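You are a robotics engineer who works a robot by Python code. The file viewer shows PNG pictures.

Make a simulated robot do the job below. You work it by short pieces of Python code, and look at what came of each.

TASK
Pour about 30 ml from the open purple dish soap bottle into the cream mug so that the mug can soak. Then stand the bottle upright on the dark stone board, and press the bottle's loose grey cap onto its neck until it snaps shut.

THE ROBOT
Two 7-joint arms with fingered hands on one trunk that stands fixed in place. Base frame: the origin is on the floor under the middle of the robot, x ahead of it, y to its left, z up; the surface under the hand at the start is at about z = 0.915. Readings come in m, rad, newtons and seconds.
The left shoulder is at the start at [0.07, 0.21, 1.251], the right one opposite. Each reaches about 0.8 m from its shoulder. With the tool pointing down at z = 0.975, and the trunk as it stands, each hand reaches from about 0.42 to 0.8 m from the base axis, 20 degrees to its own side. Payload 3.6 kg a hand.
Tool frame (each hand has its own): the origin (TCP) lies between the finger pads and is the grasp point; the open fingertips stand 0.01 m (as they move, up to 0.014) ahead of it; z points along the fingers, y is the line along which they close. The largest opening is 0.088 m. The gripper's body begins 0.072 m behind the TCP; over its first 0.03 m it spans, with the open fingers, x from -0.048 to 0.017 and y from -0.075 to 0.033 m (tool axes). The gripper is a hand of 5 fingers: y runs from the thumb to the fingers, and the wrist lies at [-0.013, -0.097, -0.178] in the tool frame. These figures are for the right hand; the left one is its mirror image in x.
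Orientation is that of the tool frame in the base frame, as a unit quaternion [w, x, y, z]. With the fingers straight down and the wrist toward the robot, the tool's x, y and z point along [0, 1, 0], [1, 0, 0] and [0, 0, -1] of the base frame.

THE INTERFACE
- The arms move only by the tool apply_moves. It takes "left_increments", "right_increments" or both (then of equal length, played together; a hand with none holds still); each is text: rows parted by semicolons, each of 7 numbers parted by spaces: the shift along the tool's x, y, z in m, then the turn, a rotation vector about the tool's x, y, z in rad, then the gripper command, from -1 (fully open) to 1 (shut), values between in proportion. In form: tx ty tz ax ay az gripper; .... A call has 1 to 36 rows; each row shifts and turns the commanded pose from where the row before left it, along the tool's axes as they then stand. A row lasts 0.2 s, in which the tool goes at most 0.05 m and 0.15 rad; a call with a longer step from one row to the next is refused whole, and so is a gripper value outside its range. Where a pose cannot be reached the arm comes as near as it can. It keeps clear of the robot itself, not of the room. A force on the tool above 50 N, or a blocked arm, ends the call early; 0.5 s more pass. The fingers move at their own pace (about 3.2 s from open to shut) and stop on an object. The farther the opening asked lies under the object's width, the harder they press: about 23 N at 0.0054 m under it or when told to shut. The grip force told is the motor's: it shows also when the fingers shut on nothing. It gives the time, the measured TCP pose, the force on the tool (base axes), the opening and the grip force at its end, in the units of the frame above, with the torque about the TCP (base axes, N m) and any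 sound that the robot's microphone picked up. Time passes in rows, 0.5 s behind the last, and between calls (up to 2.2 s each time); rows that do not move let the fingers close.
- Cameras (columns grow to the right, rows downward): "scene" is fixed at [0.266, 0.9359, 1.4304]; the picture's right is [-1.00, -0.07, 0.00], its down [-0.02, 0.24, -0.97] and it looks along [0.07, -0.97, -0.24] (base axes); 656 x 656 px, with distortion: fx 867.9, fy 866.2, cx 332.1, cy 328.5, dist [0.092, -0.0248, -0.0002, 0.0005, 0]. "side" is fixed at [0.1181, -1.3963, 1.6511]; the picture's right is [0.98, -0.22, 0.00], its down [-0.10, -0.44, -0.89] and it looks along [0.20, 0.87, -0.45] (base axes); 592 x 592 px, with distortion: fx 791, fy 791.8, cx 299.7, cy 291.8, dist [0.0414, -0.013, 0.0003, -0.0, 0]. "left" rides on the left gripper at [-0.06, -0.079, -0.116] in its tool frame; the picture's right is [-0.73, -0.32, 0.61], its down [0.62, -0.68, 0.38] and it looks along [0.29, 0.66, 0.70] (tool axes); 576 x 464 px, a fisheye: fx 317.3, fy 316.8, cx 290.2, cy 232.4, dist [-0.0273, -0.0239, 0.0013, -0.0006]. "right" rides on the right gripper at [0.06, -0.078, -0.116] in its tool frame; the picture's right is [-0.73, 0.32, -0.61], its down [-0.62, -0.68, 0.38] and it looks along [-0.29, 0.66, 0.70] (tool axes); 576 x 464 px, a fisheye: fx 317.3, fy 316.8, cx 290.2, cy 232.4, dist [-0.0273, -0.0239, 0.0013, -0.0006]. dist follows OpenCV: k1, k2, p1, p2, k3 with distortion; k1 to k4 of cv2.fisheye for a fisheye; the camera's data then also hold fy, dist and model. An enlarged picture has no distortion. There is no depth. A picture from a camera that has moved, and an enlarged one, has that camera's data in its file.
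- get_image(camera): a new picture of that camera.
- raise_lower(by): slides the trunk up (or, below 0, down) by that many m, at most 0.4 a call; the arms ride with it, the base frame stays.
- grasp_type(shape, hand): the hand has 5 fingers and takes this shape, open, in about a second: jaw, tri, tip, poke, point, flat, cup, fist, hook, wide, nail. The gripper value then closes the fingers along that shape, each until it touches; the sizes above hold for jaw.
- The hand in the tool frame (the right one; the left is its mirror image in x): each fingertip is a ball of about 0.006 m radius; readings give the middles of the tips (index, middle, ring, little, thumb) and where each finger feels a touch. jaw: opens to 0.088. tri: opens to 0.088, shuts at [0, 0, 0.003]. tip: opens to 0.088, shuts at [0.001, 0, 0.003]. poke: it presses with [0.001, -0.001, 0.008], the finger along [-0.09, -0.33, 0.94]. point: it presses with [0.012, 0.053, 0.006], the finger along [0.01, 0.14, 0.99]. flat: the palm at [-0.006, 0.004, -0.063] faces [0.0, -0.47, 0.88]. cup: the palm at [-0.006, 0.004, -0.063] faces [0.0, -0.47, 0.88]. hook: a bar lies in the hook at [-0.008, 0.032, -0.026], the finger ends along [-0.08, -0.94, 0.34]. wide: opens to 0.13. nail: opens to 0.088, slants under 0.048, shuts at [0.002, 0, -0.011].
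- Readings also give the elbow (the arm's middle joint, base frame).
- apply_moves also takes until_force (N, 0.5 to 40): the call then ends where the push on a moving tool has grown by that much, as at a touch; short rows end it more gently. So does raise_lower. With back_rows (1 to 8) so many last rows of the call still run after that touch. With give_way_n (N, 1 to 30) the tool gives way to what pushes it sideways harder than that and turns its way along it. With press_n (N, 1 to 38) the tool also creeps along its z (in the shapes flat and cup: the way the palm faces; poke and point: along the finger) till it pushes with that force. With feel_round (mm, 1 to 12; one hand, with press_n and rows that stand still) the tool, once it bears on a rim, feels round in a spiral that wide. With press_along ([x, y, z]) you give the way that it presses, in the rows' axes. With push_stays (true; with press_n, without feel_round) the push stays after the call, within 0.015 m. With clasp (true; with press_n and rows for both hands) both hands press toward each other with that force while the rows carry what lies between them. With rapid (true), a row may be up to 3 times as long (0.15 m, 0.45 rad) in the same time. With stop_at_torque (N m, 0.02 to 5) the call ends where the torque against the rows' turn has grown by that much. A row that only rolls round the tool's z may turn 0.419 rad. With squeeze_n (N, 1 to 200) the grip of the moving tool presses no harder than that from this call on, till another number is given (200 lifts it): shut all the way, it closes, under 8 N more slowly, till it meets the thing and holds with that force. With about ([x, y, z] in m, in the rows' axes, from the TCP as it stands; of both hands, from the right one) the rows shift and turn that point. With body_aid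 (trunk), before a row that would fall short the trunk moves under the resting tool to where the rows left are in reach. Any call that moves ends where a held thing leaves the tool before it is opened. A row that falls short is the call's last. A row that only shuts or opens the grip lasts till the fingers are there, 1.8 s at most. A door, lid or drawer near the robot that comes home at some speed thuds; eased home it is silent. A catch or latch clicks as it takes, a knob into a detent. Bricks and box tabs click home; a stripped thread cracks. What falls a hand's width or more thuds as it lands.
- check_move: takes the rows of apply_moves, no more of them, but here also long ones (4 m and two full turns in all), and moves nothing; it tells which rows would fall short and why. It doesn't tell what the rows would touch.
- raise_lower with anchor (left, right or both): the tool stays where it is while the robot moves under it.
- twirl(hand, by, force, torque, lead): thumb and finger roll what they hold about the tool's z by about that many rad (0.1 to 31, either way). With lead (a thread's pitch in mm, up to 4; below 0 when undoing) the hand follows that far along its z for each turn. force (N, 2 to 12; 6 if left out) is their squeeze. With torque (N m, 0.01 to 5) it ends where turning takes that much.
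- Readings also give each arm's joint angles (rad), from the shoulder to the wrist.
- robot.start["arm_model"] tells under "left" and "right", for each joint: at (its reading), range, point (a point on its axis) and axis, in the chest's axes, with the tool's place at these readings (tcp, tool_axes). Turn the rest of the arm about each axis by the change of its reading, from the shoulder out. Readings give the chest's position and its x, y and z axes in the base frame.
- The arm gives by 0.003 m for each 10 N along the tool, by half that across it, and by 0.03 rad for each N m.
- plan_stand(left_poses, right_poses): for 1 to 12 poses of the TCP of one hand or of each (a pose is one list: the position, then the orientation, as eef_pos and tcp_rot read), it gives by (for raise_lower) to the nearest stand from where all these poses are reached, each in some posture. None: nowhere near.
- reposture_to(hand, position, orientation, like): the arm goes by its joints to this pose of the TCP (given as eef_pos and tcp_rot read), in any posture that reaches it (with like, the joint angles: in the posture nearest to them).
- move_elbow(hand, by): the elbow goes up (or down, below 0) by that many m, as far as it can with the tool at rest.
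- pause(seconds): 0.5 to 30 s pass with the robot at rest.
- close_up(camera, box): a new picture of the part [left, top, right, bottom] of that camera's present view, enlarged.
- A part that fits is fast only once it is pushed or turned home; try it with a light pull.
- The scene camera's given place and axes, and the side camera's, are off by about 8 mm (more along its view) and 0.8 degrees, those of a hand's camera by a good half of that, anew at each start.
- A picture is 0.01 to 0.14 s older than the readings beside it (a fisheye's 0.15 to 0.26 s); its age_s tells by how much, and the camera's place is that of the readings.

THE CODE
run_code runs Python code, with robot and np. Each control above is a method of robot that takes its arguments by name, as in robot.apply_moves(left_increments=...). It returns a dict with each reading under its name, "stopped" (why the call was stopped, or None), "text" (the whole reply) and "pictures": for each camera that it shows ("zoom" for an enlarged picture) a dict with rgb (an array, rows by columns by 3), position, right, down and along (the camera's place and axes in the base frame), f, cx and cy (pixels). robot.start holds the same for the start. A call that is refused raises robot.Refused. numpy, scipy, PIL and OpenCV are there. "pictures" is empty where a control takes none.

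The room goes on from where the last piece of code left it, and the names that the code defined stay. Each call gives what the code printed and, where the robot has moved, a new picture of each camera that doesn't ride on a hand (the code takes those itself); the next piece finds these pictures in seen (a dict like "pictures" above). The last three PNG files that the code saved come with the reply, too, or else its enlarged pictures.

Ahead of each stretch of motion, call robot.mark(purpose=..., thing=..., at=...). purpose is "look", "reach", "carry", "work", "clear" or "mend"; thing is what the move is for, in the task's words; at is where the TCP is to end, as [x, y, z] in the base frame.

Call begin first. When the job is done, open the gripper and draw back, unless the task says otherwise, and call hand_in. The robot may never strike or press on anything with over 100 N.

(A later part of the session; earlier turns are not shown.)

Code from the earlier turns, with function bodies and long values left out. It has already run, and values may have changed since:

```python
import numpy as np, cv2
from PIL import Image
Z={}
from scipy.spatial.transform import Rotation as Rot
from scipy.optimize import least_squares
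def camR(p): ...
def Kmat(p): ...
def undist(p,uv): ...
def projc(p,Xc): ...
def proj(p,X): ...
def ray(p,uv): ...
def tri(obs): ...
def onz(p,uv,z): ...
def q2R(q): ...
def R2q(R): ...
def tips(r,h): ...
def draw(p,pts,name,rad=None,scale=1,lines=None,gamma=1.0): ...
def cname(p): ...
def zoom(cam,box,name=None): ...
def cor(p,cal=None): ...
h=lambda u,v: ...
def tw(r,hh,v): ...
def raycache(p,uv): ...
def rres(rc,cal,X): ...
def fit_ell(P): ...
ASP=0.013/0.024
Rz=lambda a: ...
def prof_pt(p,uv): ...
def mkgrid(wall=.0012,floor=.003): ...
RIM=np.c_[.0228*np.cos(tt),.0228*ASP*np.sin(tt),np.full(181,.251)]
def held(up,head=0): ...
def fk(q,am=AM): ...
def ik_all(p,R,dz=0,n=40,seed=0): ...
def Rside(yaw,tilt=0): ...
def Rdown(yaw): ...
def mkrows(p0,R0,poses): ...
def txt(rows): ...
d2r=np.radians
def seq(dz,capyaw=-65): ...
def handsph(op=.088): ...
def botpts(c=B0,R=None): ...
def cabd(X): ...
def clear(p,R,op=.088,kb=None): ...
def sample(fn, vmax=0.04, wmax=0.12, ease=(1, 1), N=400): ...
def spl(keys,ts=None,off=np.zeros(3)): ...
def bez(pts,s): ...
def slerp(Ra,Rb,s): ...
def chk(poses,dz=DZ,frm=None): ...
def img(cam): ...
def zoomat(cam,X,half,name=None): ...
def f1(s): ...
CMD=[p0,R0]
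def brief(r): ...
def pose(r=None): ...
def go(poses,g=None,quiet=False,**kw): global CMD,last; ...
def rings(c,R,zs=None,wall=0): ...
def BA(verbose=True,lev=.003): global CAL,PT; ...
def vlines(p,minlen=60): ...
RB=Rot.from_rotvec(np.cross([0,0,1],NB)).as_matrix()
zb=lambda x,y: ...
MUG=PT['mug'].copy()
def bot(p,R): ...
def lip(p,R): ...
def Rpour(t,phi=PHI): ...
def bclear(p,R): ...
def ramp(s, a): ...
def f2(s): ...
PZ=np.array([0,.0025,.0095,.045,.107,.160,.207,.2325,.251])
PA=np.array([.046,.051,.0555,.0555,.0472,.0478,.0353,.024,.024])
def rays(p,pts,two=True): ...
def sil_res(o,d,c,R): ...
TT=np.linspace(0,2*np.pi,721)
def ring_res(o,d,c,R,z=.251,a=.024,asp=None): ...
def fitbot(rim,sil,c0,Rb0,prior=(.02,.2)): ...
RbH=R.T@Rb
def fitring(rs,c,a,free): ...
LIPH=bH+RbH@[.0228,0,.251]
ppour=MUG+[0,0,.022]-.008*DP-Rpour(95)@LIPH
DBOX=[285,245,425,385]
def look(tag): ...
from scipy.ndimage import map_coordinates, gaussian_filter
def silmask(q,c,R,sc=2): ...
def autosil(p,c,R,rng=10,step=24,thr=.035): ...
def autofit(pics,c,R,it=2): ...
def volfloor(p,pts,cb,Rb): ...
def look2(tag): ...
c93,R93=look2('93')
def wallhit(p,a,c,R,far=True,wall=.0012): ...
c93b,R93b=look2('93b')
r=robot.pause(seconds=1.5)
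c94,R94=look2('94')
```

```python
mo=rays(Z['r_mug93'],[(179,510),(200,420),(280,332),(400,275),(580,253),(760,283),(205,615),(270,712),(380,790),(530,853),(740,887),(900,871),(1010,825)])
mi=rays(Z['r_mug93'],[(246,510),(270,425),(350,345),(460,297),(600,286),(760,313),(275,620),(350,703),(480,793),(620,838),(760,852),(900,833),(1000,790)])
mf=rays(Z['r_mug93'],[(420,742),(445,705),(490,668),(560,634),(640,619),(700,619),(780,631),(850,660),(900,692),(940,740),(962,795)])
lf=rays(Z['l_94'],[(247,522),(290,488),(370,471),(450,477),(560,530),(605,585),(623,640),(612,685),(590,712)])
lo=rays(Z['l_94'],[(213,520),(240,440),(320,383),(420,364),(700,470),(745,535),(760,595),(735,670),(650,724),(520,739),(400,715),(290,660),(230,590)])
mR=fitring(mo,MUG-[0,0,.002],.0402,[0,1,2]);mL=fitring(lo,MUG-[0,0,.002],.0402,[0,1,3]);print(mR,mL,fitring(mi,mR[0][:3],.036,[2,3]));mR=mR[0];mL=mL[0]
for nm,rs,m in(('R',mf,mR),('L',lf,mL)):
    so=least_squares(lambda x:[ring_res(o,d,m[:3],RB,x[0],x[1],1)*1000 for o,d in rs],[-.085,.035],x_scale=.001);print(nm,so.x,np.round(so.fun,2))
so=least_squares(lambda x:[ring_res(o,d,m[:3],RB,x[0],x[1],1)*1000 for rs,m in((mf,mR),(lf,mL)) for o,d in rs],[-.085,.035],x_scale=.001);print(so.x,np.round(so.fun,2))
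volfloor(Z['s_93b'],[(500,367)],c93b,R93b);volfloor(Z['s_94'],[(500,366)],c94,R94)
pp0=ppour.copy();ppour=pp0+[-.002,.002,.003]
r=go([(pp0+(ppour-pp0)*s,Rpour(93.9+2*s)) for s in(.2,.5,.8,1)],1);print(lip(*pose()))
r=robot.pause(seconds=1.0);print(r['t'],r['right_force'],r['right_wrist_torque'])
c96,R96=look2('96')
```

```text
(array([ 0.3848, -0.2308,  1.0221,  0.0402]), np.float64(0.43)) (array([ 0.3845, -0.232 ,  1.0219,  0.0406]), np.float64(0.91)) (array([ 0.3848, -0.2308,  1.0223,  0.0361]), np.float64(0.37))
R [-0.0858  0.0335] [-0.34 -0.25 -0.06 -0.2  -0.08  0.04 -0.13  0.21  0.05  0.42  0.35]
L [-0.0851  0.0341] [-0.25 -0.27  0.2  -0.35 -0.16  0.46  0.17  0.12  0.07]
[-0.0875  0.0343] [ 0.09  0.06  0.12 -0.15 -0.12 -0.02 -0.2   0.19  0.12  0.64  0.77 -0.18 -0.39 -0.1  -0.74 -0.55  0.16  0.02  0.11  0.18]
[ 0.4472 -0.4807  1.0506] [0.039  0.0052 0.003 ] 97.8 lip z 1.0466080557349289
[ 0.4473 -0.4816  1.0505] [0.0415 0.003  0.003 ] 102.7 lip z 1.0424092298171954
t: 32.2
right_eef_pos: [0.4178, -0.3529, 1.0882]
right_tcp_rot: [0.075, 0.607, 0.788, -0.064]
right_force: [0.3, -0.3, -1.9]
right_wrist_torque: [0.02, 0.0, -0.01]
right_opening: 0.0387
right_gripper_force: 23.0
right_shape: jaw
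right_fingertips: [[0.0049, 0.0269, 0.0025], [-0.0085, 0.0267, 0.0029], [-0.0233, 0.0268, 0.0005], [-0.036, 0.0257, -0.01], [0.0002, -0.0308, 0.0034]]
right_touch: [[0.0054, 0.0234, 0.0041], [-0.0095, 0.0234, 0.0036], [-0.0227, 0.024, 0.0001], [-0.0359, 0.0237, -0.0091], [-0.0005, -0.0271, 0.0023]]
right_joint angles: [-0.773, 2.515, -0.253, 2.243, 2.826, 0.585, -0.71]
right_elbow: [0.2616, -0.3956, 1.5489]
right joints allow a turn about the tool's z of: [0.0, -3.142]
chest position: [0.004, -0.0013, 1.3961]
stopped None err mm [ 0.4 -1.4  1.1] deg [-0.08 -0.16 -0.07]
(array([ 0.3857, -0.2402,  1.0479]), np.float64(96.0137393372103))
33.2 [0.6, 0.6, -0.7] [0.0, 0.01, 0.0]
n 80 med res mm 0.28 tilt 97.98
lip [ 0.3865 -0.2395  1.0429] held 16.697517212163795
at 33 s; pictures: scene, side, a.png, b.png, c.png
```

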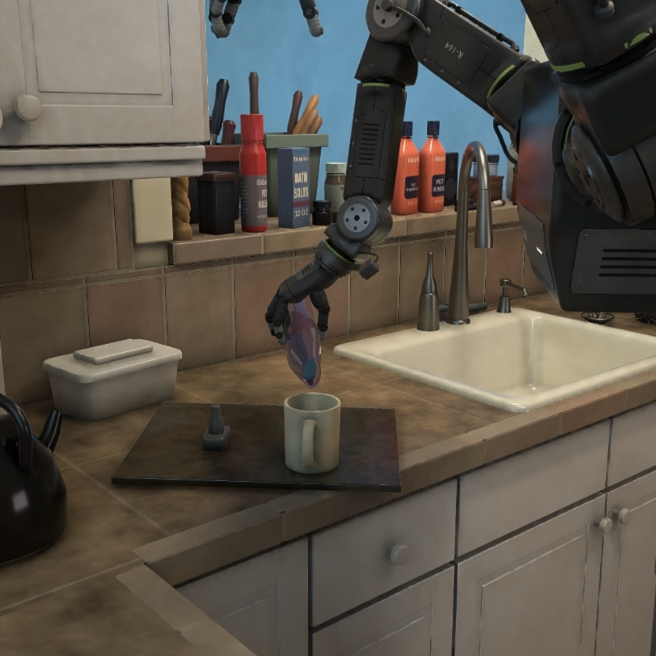

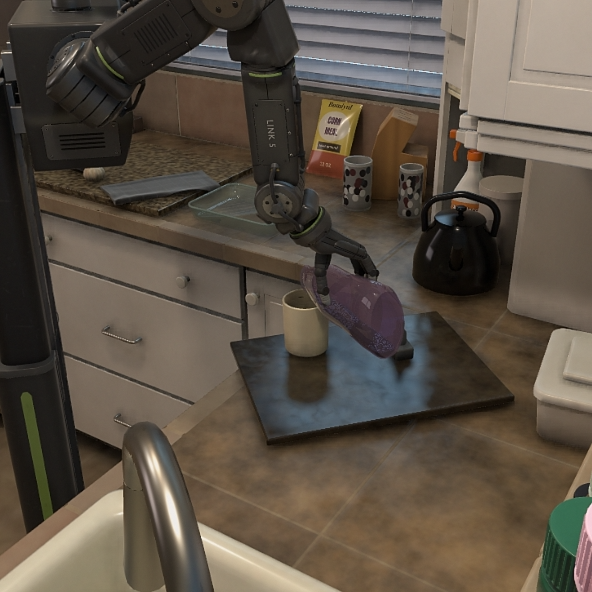

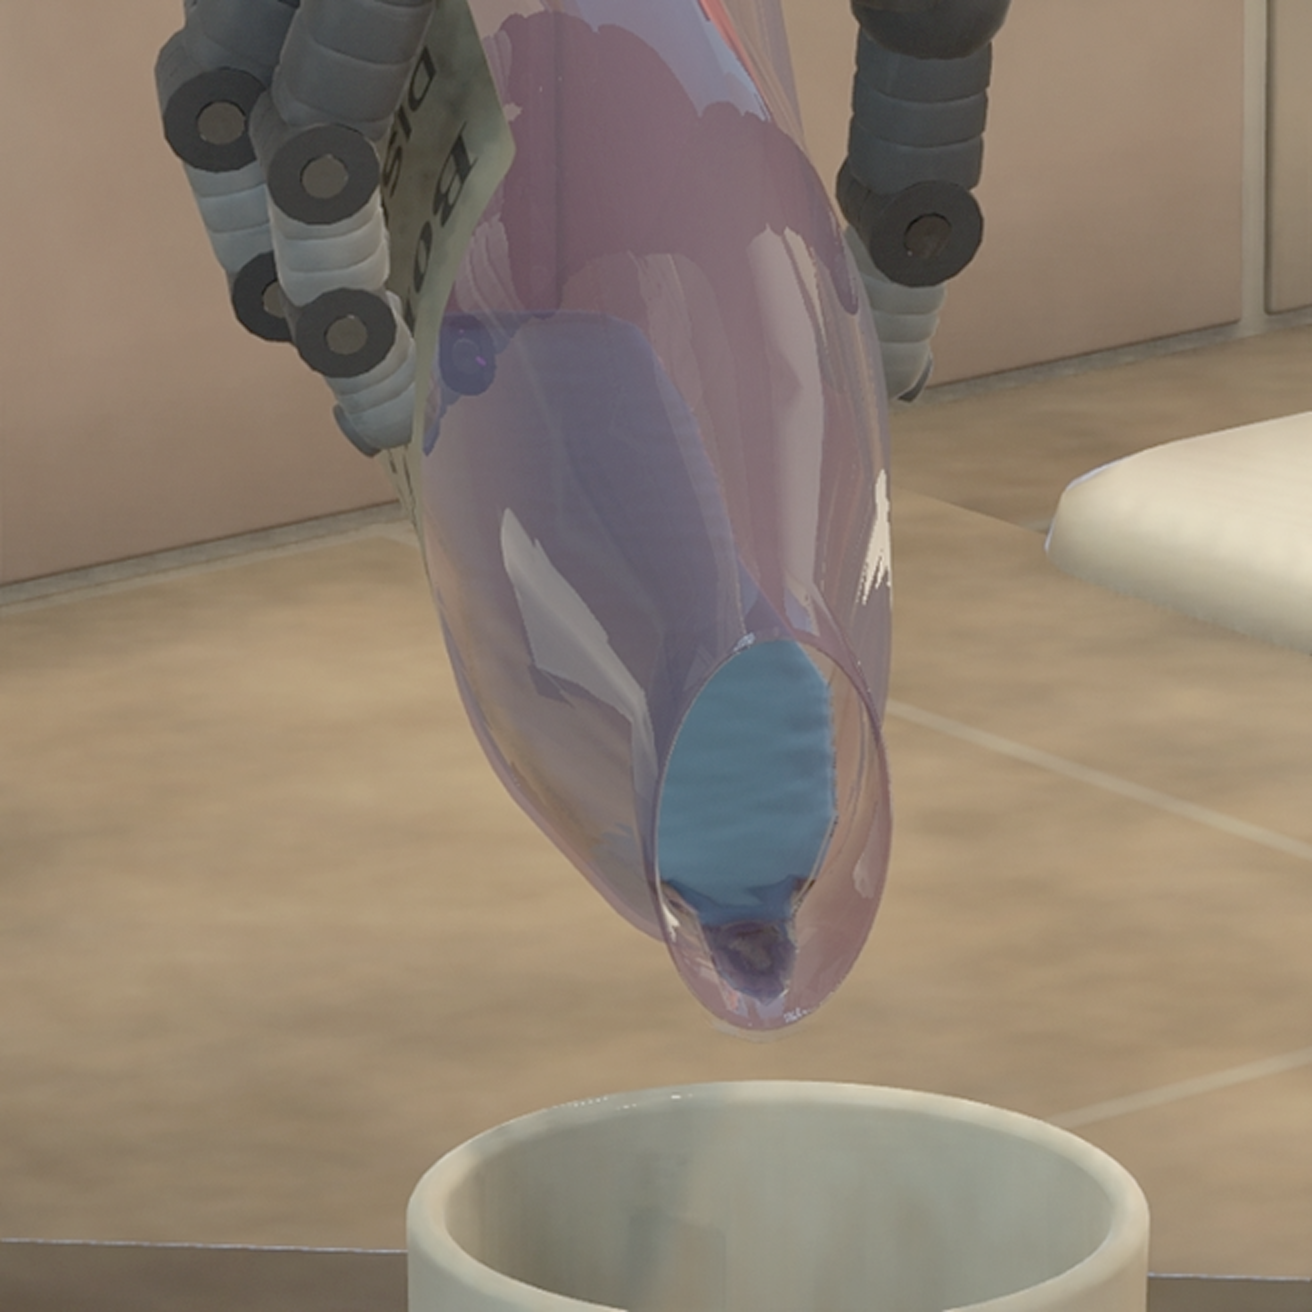

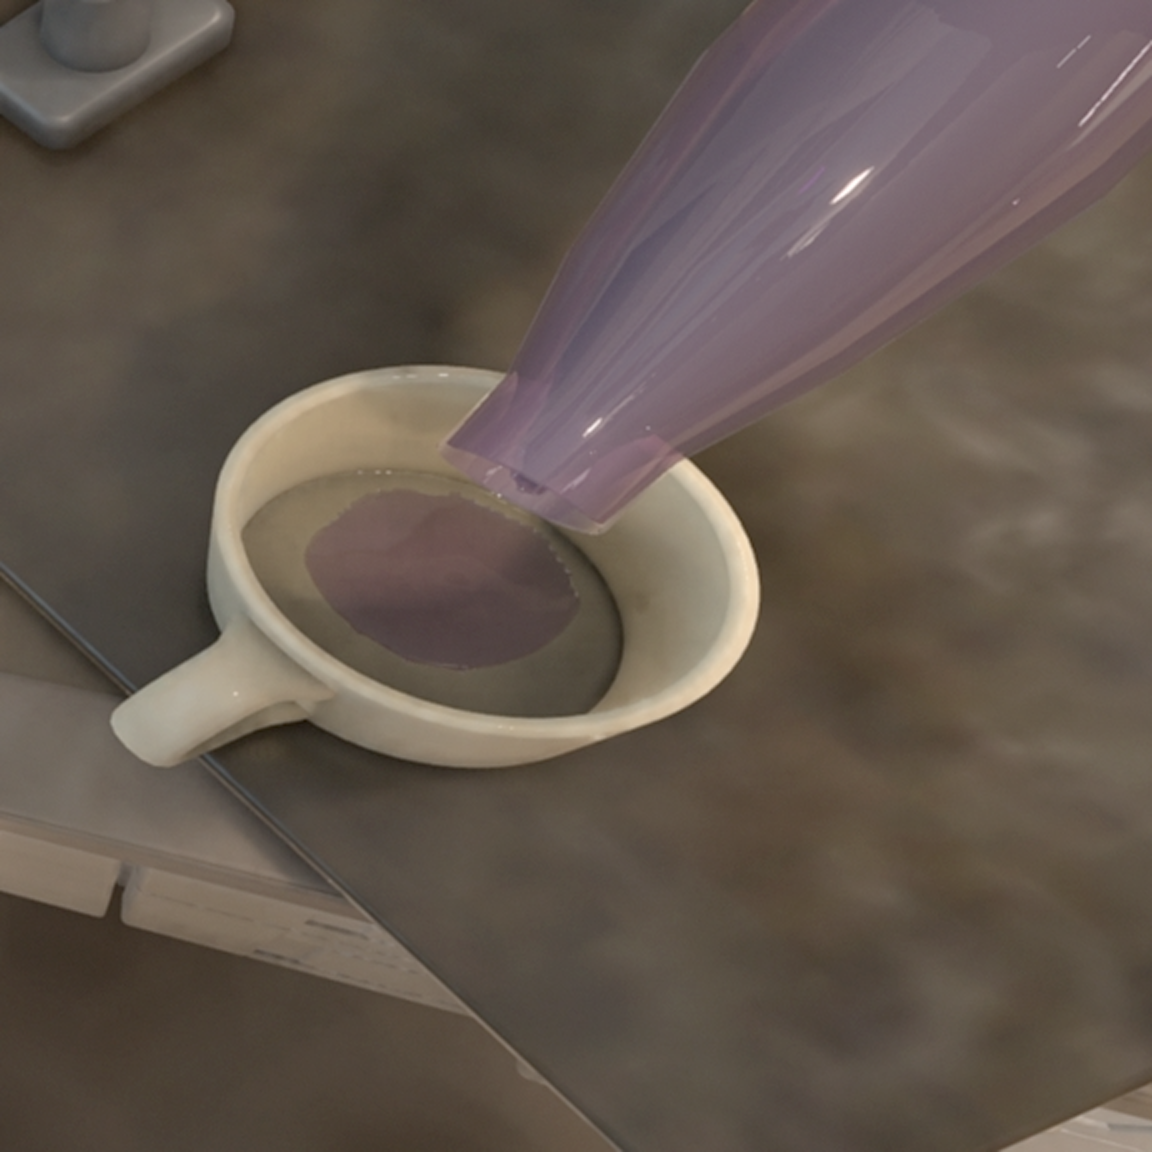

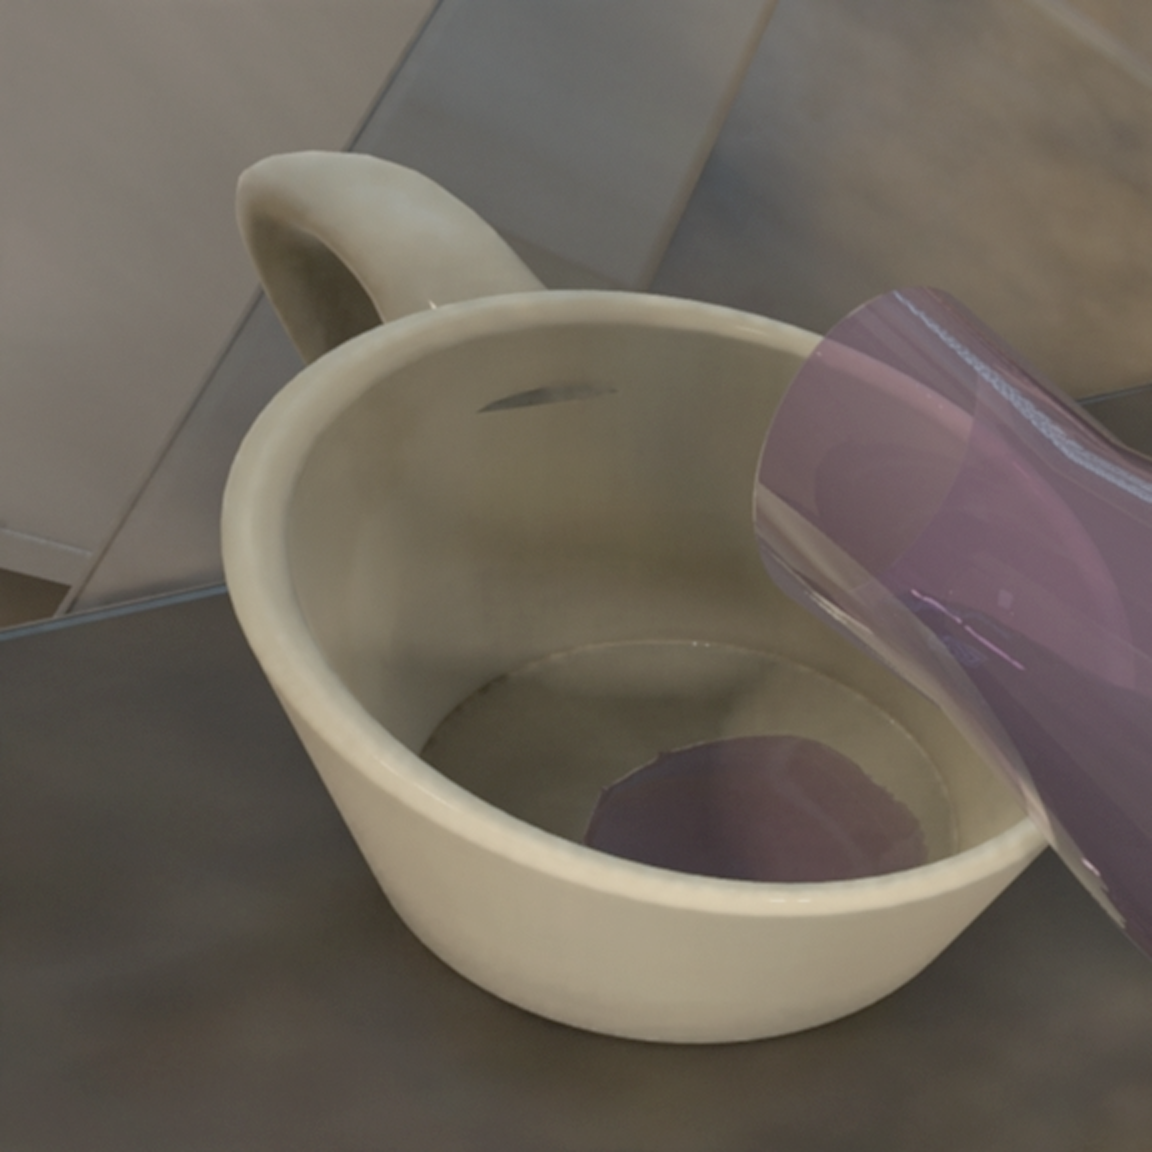

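```python
c96b,R96b=look2('96b')
```

```text
n 80 med res mm 0.25 tilt 97.99
lip [ 0.3864 -0.2395  1.0428] held 16.629519625490786
at 33 s; pictures: a.png, b.png, c.png
```

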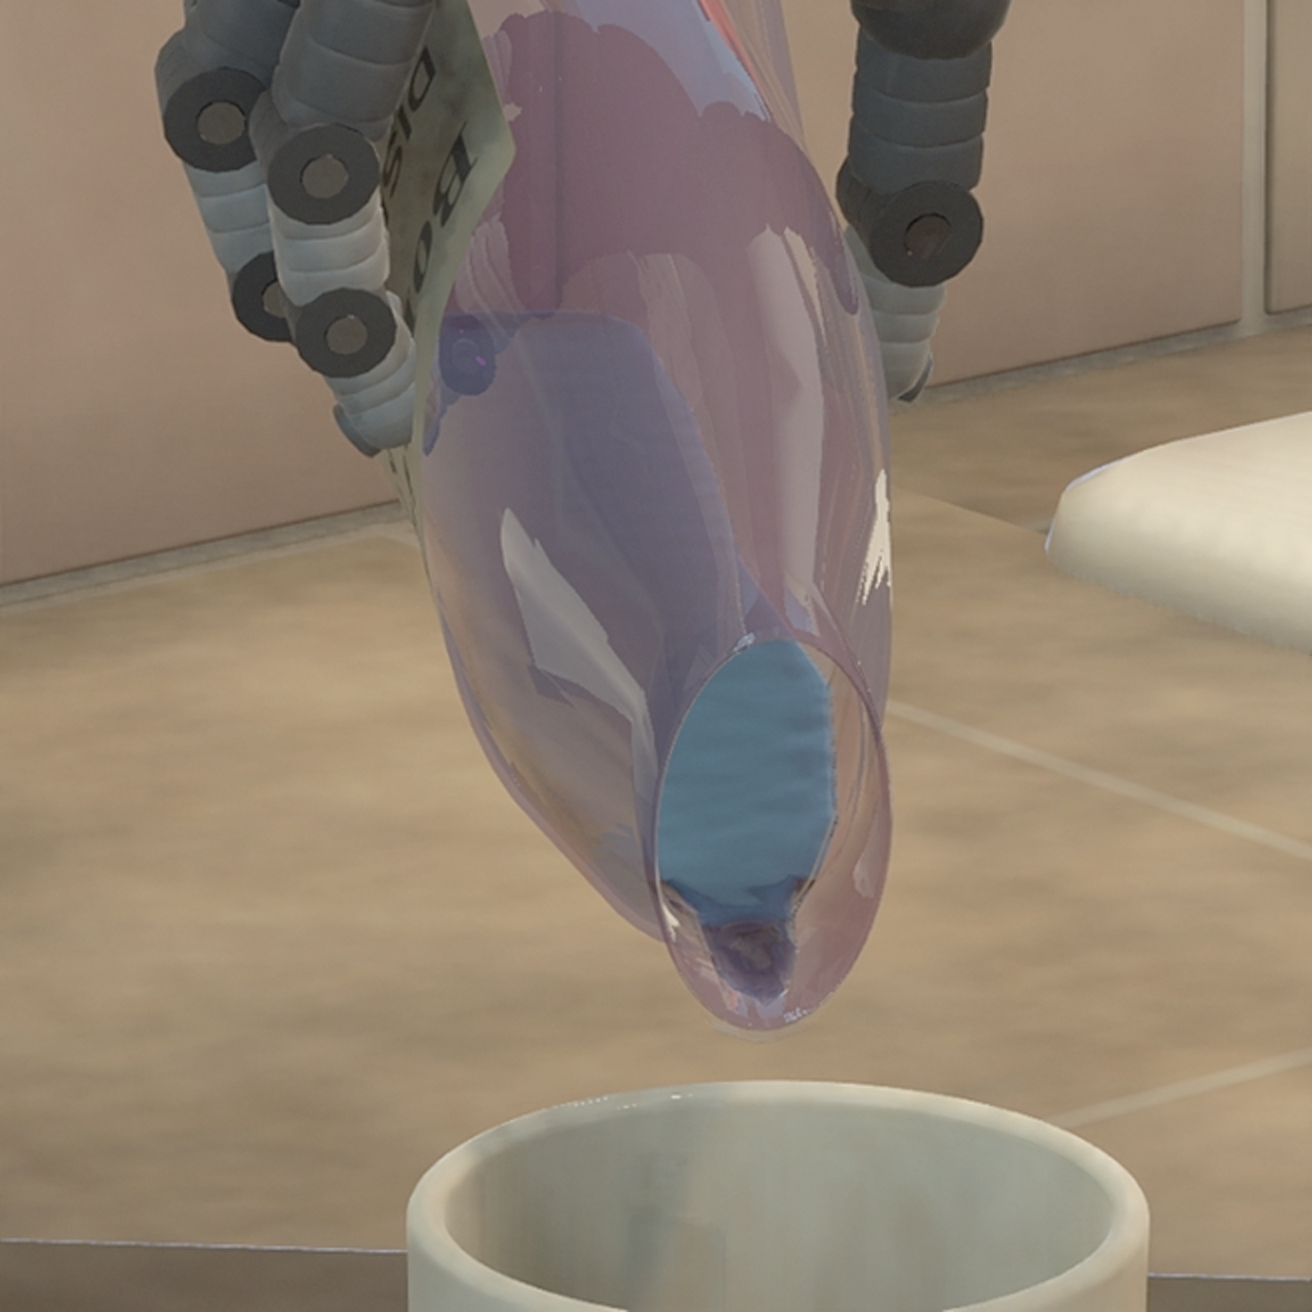

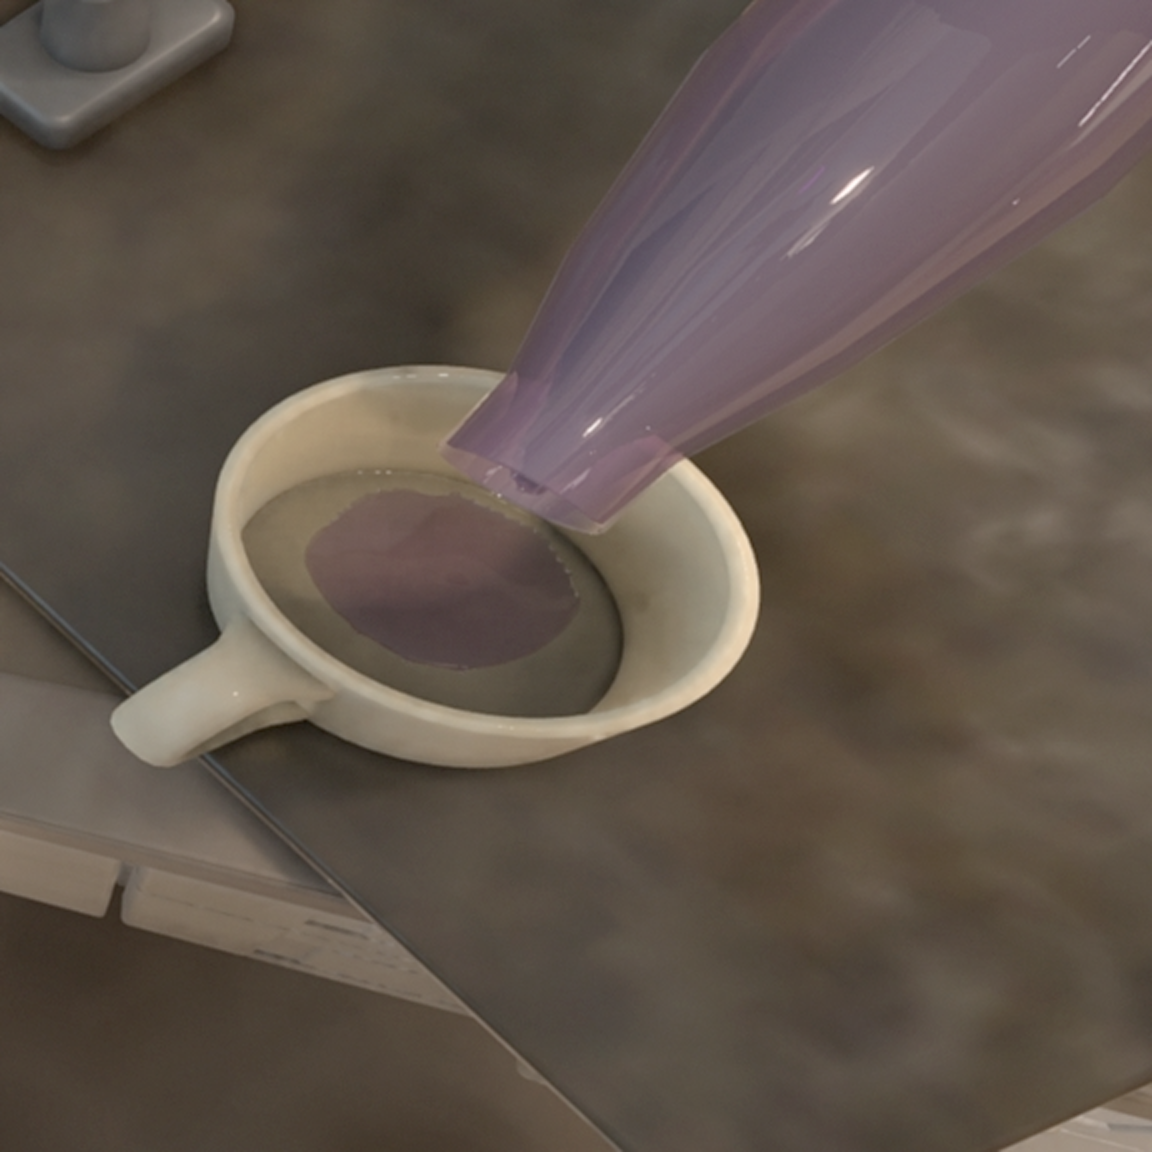

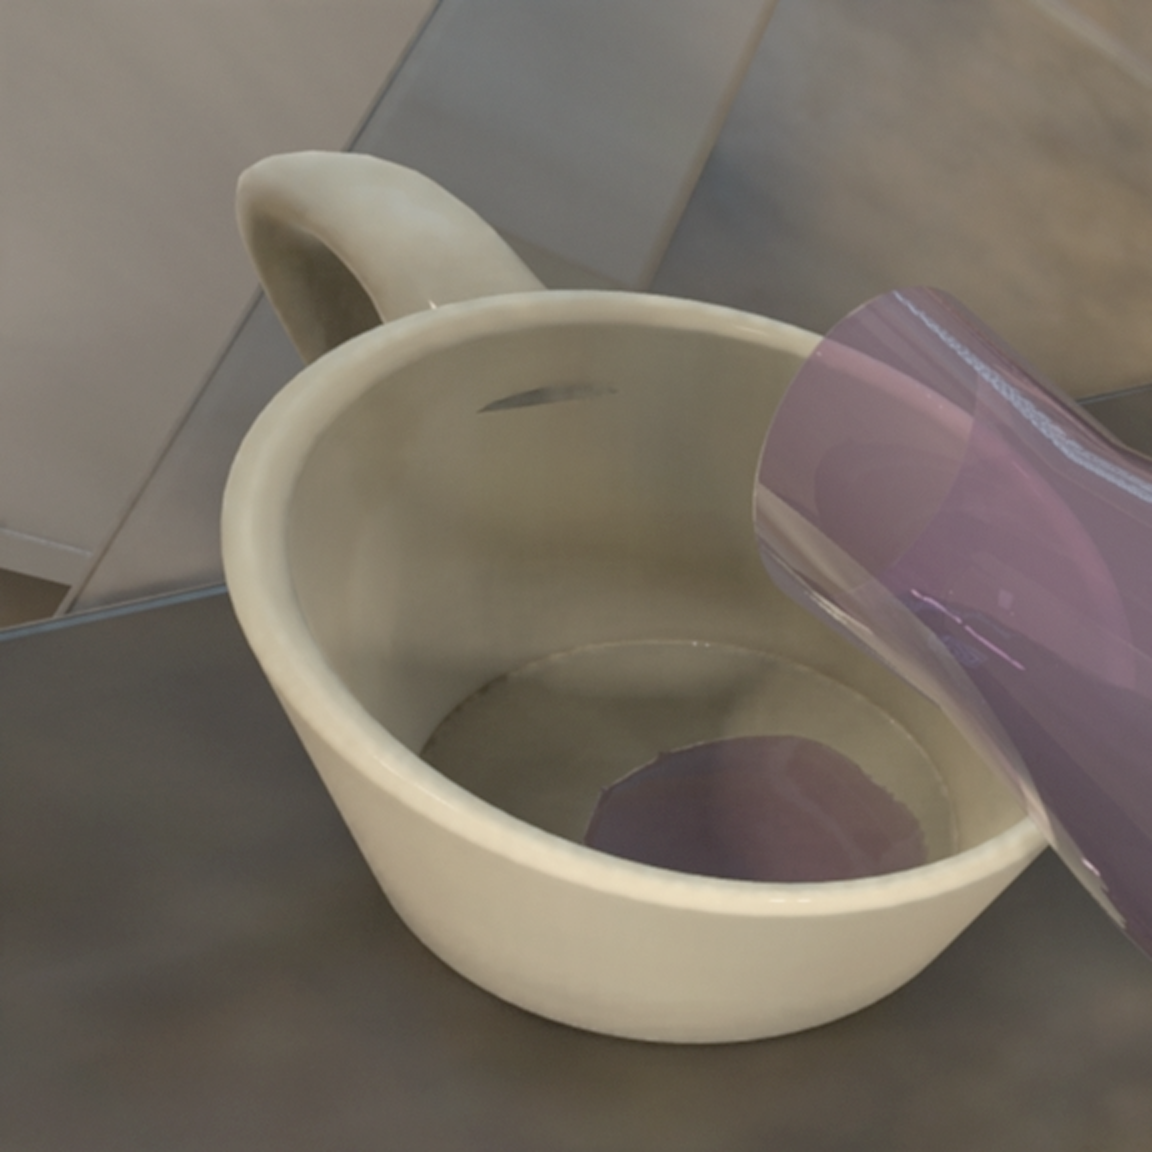

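```python
volfloor(Z['s_96'],[(520,313)],c96,R96)
r=robot.pause(seconds=1.5);print(r['t'],r['right_force'],r['right_wrist_torque'])
c96c,R96c=look2('96c')
```

```text
[ 0.4446 -0.481   1.0578] [0.0425 0.0051 0.003 ] 126.4 lip z 1.0429316036401413
34.7 [-0.9, -0.3, -1.4] [0.07, 0.01, -0.04]
n 77 med res mm 0.23 tilt 98.25
lip [ 0.3879 -0.239   1.0421] held 15.068212918354888
at 35 s; pictures: scene, side, a.png, b.png, c.png
```

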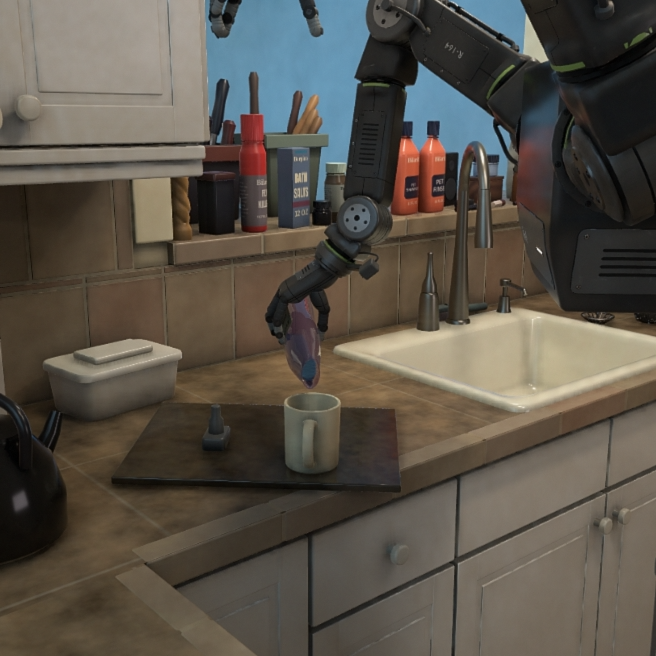

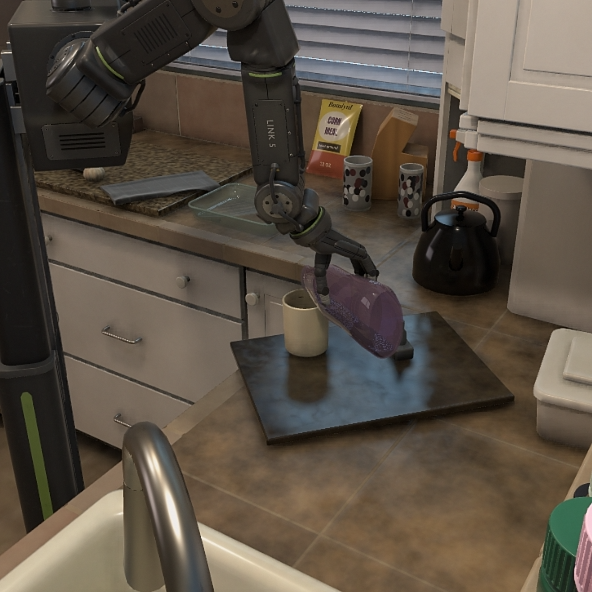

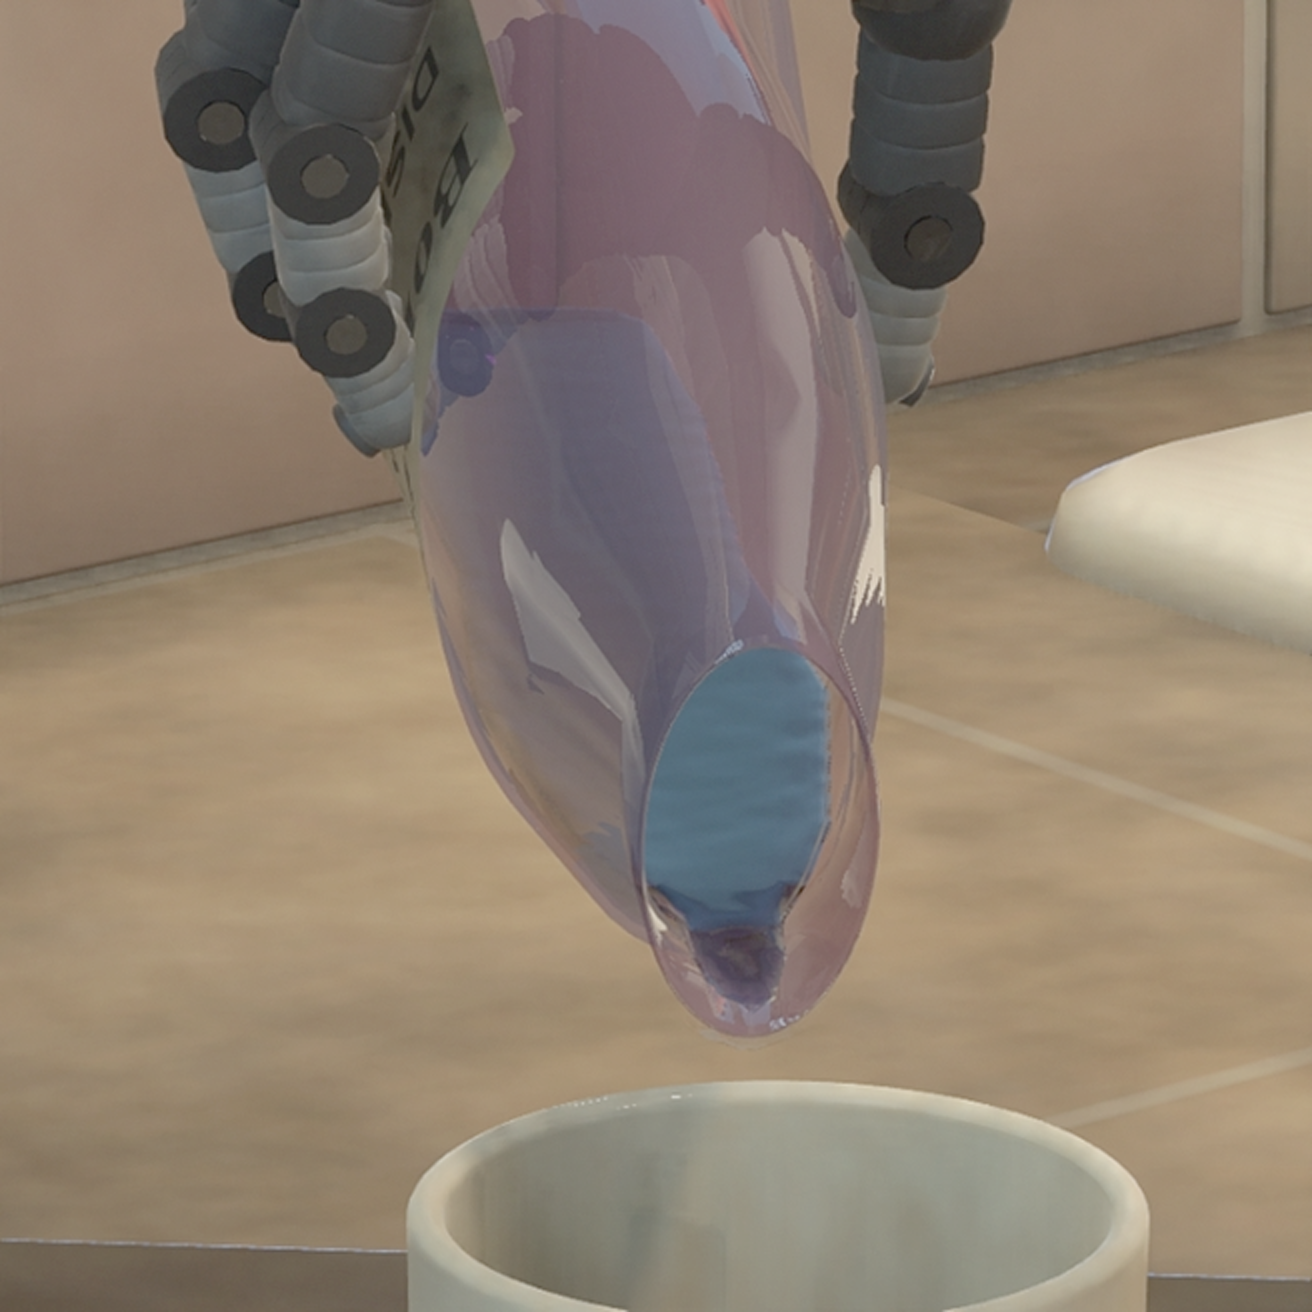

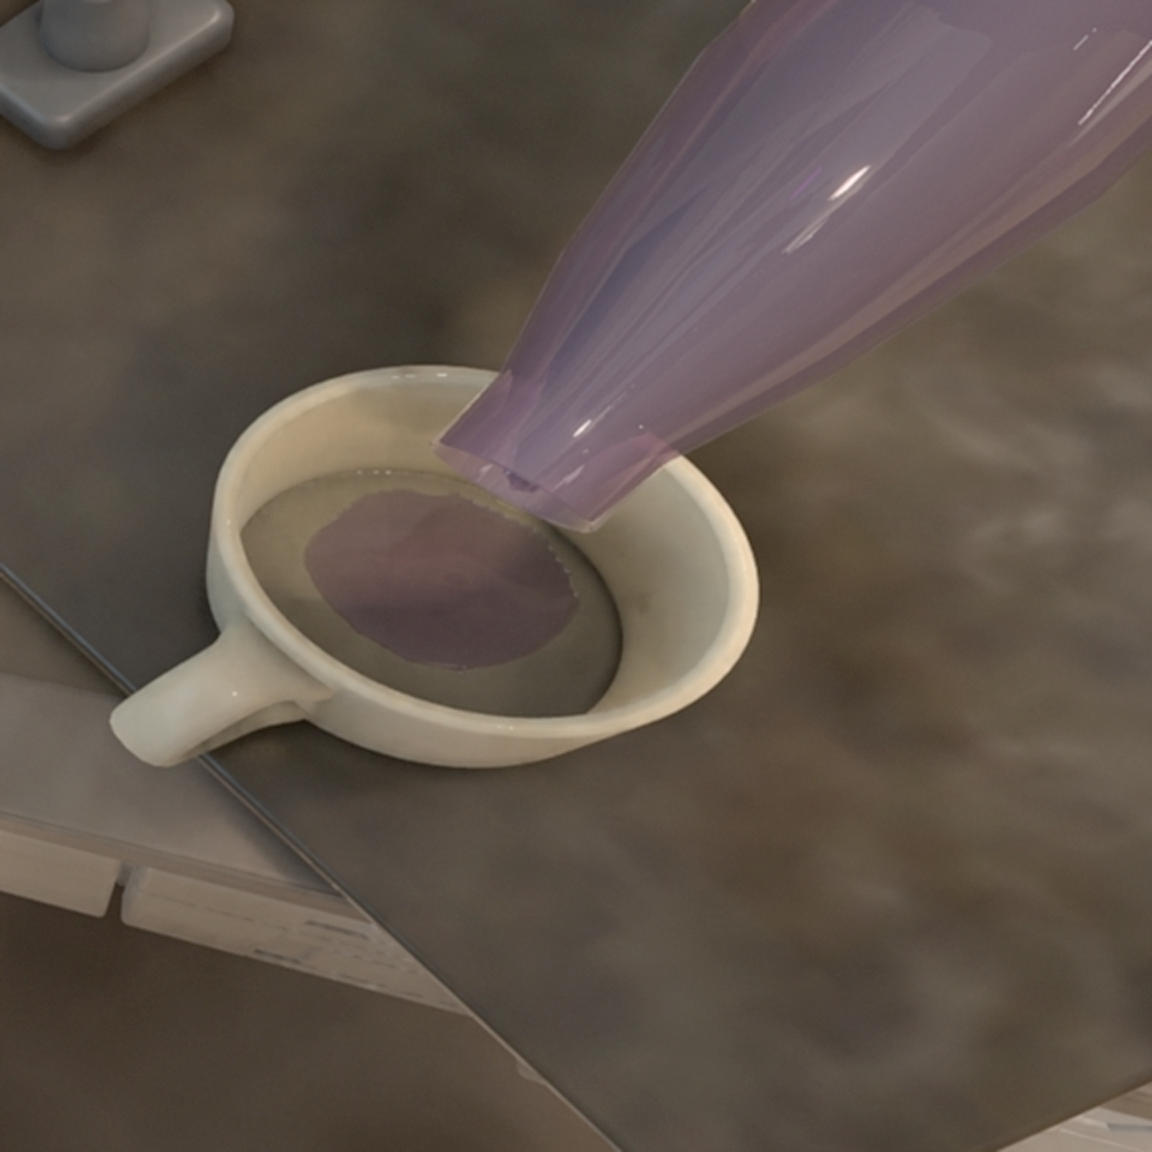

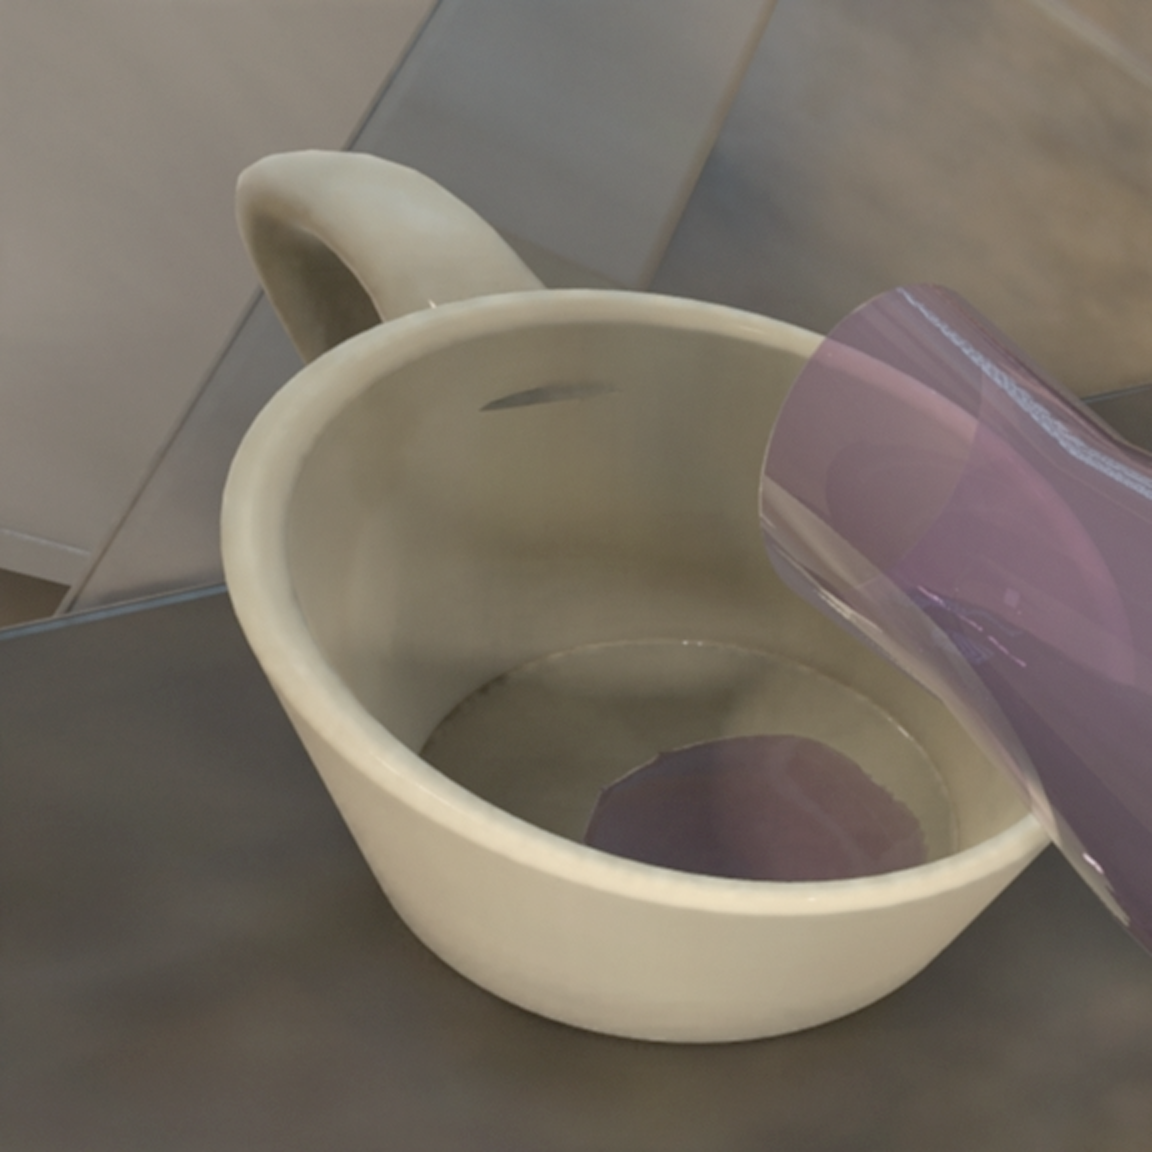

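```python
def purp(p):
    im=p['rgb'].astype(float);return gaussian_filter(((im[...,0]*.5+im[...,2]*.5)-im[...,1])/(im.mean(2)+10),1.0)
def samp(f,uv): return map_coordinates(f,uv[:,::-1].T,order=1,mode='nearest')
MC=np.array([.3847,-.2316,1.0222])
def mpt(m,az,r,z):
    r,z=np.broadcast_arrays(r,z);return m+np.c_[r*np.cos(az),r*np.sin(az),z]@RB.T
def rimfit(p,bm):
    q=cor(p);g=gaussian_filter(np.log(p['rgb'].astype(float).mean(2)+5),1.0);m=MC.copy()
    for rng in(.003,.0012):
        P=[]
        for az in d2r(np.arange(0,360,8)):
            rr=np.linspace(.0361-rng,.0361+rng,61);X=mpt(m,az,rr,0);uv=proj(q,X)
            if samp(bm,uv).max()>0: continue
            v=np.gradient(samp(g,uv));j=v.argmax()
            if 1<j<59: P.append(X[j,:2])
        P=np.array(P);so=least_squares(lambda x:(np.linalg.norm(P-x[:2],axis=1)-x[2])/.0003,np.r_[m[:2],.0361],loss='cauchy',x_scale=.001);m[:2]=so.x[:2]
    return m,so.x[2]
def botmask(p,cb,Rb): return cv2.dilate(silmask(cor(p),cb,Rb,1),np.ones((21,21),np.uint8)).astype(float)
ZF=-.0875
def edgepts(p,cb,Rb):
    q=cor(p);bm=botmask(p,cb,Rb);m,rr=rimfit(p,bm);f=purp(p);out=[];o=RB.T@(q['position']-m)
    for az in d2r(np.arange(0,360,6)):
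        r_=np.linspace(.012,.046,171);X=mpt(m,az,r_,ZF);uv=proj(q,X);Xl=(X-m)@RB
        thru=o+(Xl-o)*(o[2]/(o[2]-ZF));vis=(np.hypot(thru[:,0],thru[:,1])<.0352)&(samp(bm,uv)==0)
        v=samp(f,uv);pk=np.where(vis&(v>.01))[0]
        if len(pk)<8: continue
        j=pk[-1]
        if j>160 or not vis[j:j+7].all(): continue
        th_=(v[max(j-7,0)]+v[j+6])/2;k=j-7+np.where(v[j-7:j+7]>=th_)[0][-1]
        out.append((az,r_[k]+.0001,*uv[k]))
    return np.array(out).reshape(-1,4),o,m,rr
def levelfit(sets,rfix=None):
    def f(x):
        res=[]
        for E,o in sets:
            X=np.c_[E[:,1]*np.cos(E[:,0]),E[:,1]*np.sin(E[:,0])];Y=X+(o[:2]-X)*x[0]/(o[2]-ZF);res+=list((np.linalg.norm(Y,axis=1)-(rfix or x[1]))/.0004)
        return np.r_[res,(x[1]-.035)/.02]
    return least_squares(f,[.003,.034],loss='soft_l1',x_scale=.001).x
def level(pr_,pl_,cb,Rb,show=None):
    sets=[];ims=[];d={}
    for nm,p in(('R',pr_),('L',pl_)):
        if p is None: continue
        E,o,m,rr=edgepts(p,cb,Rb)
        if len(E)>4: sets.append((E,o));d[nm]=np.round(1000*levelfit([(E,o)]),1);d[nm+'fix']=round(float(1000*levelfit([(E,o)],.0352)[0]),1)
        if show:
            im=draw(cor(p),None,None,None,1,[np.concatenate([mpt(m,a,[rr],[0]) for a in TT[::8]])],gamma=.7)
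            for e in E: cv2.circle(im,(int(round(e[2])),int(round(e[3]))),1,(0,255,0),-1)
            ims.append(im)
    if sets: d['both']=np.round(1000*levelfit(sets),1)
    if show: Image.fromarray(np.hstack(ims)).resize((864*len(ims),864),Image.BICUBIC).save(show)
    return d
import time;t0=time.time()
print(level(Z['r_mug96c'],Z['l_96c'],c96c,R96c,'a.png'),time.time()-t0)
print(level(Z['r_mug94'],Z['l_94'],c94,R94))
for hd in(.0034,.0055,.0075): print(hd,[(float(t),round(held(Rot.from_rotvec([0,d2r(t),0]).as_matrix().T@[0,0,1.],hd))) for t in np.arange(95,100.1,.5)])
def pourpose(t,roll):
    R=Rpour(t);ax=(R@RbH)[:,2];Rr=Rot.from_rotvec(ax*d2r(roll)).as_matrix();L_=ppour+R@LIPH
    return L_-Rr@R@LIPH,Rr@R
for ro in(-4,4,-8,8): print(ro,chk([pourpose(94.7,ro),pourpose(97,ro),pourpose(99,ro)],0,CMD))
```

```text
{'R': array([ 9.1, 15.1]), 'Rfix': -43.7, 'L': array([40.7, 20.8]), 'Lfix': 142.0, 'both': array([40.2, 20.5])} 0.9447886943817139
{'R': array([-33.3,  27.9]), 'Rfix': -54.1, 'L': array([31.6, 14.3]), 'Lfix': -82.2, 'both': array([30.2, 14.4])}
0.0034 [(95.0, 83), (95.5, 78), (96.0, 66), (96.5, 56), (97.0, 50), (97.5, 41), (98.0, 34), (98.5, 29), (99.0, 23), (99.5, 19), (100.0, 16)]
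0.0055 [(95.0, 102), (95.5, 95), (96.0, 84), (96.5, 72), (97.0, 65), (97.5, 56), (98.0, 47), (98.5, 41), (99.0, 34), (99.5, 29), (100.0, 25)]
0.0075 [(95.0, 122), (95.5, 110), (96.0, 102), (96.5, 90), (97.0, 81), (97.5, 71), (98.0, 62), (98.5, 55), (99.0, 46), (99.5, 40), (100.0, 35)]
-4 every row is in reach
4 every row is in reach
-8 every row is in reach
8 right hand would fall short: row 1 (row 1: joint 2, 5 at its end (1 is at the shoulder); short by 0.003 m and 0.087 rad; another posture of the arm reaches the last pose; with body_aid the robot looks for a place from which the rows are in reach)
at 35 s; pictures: scene, side, a.png
```

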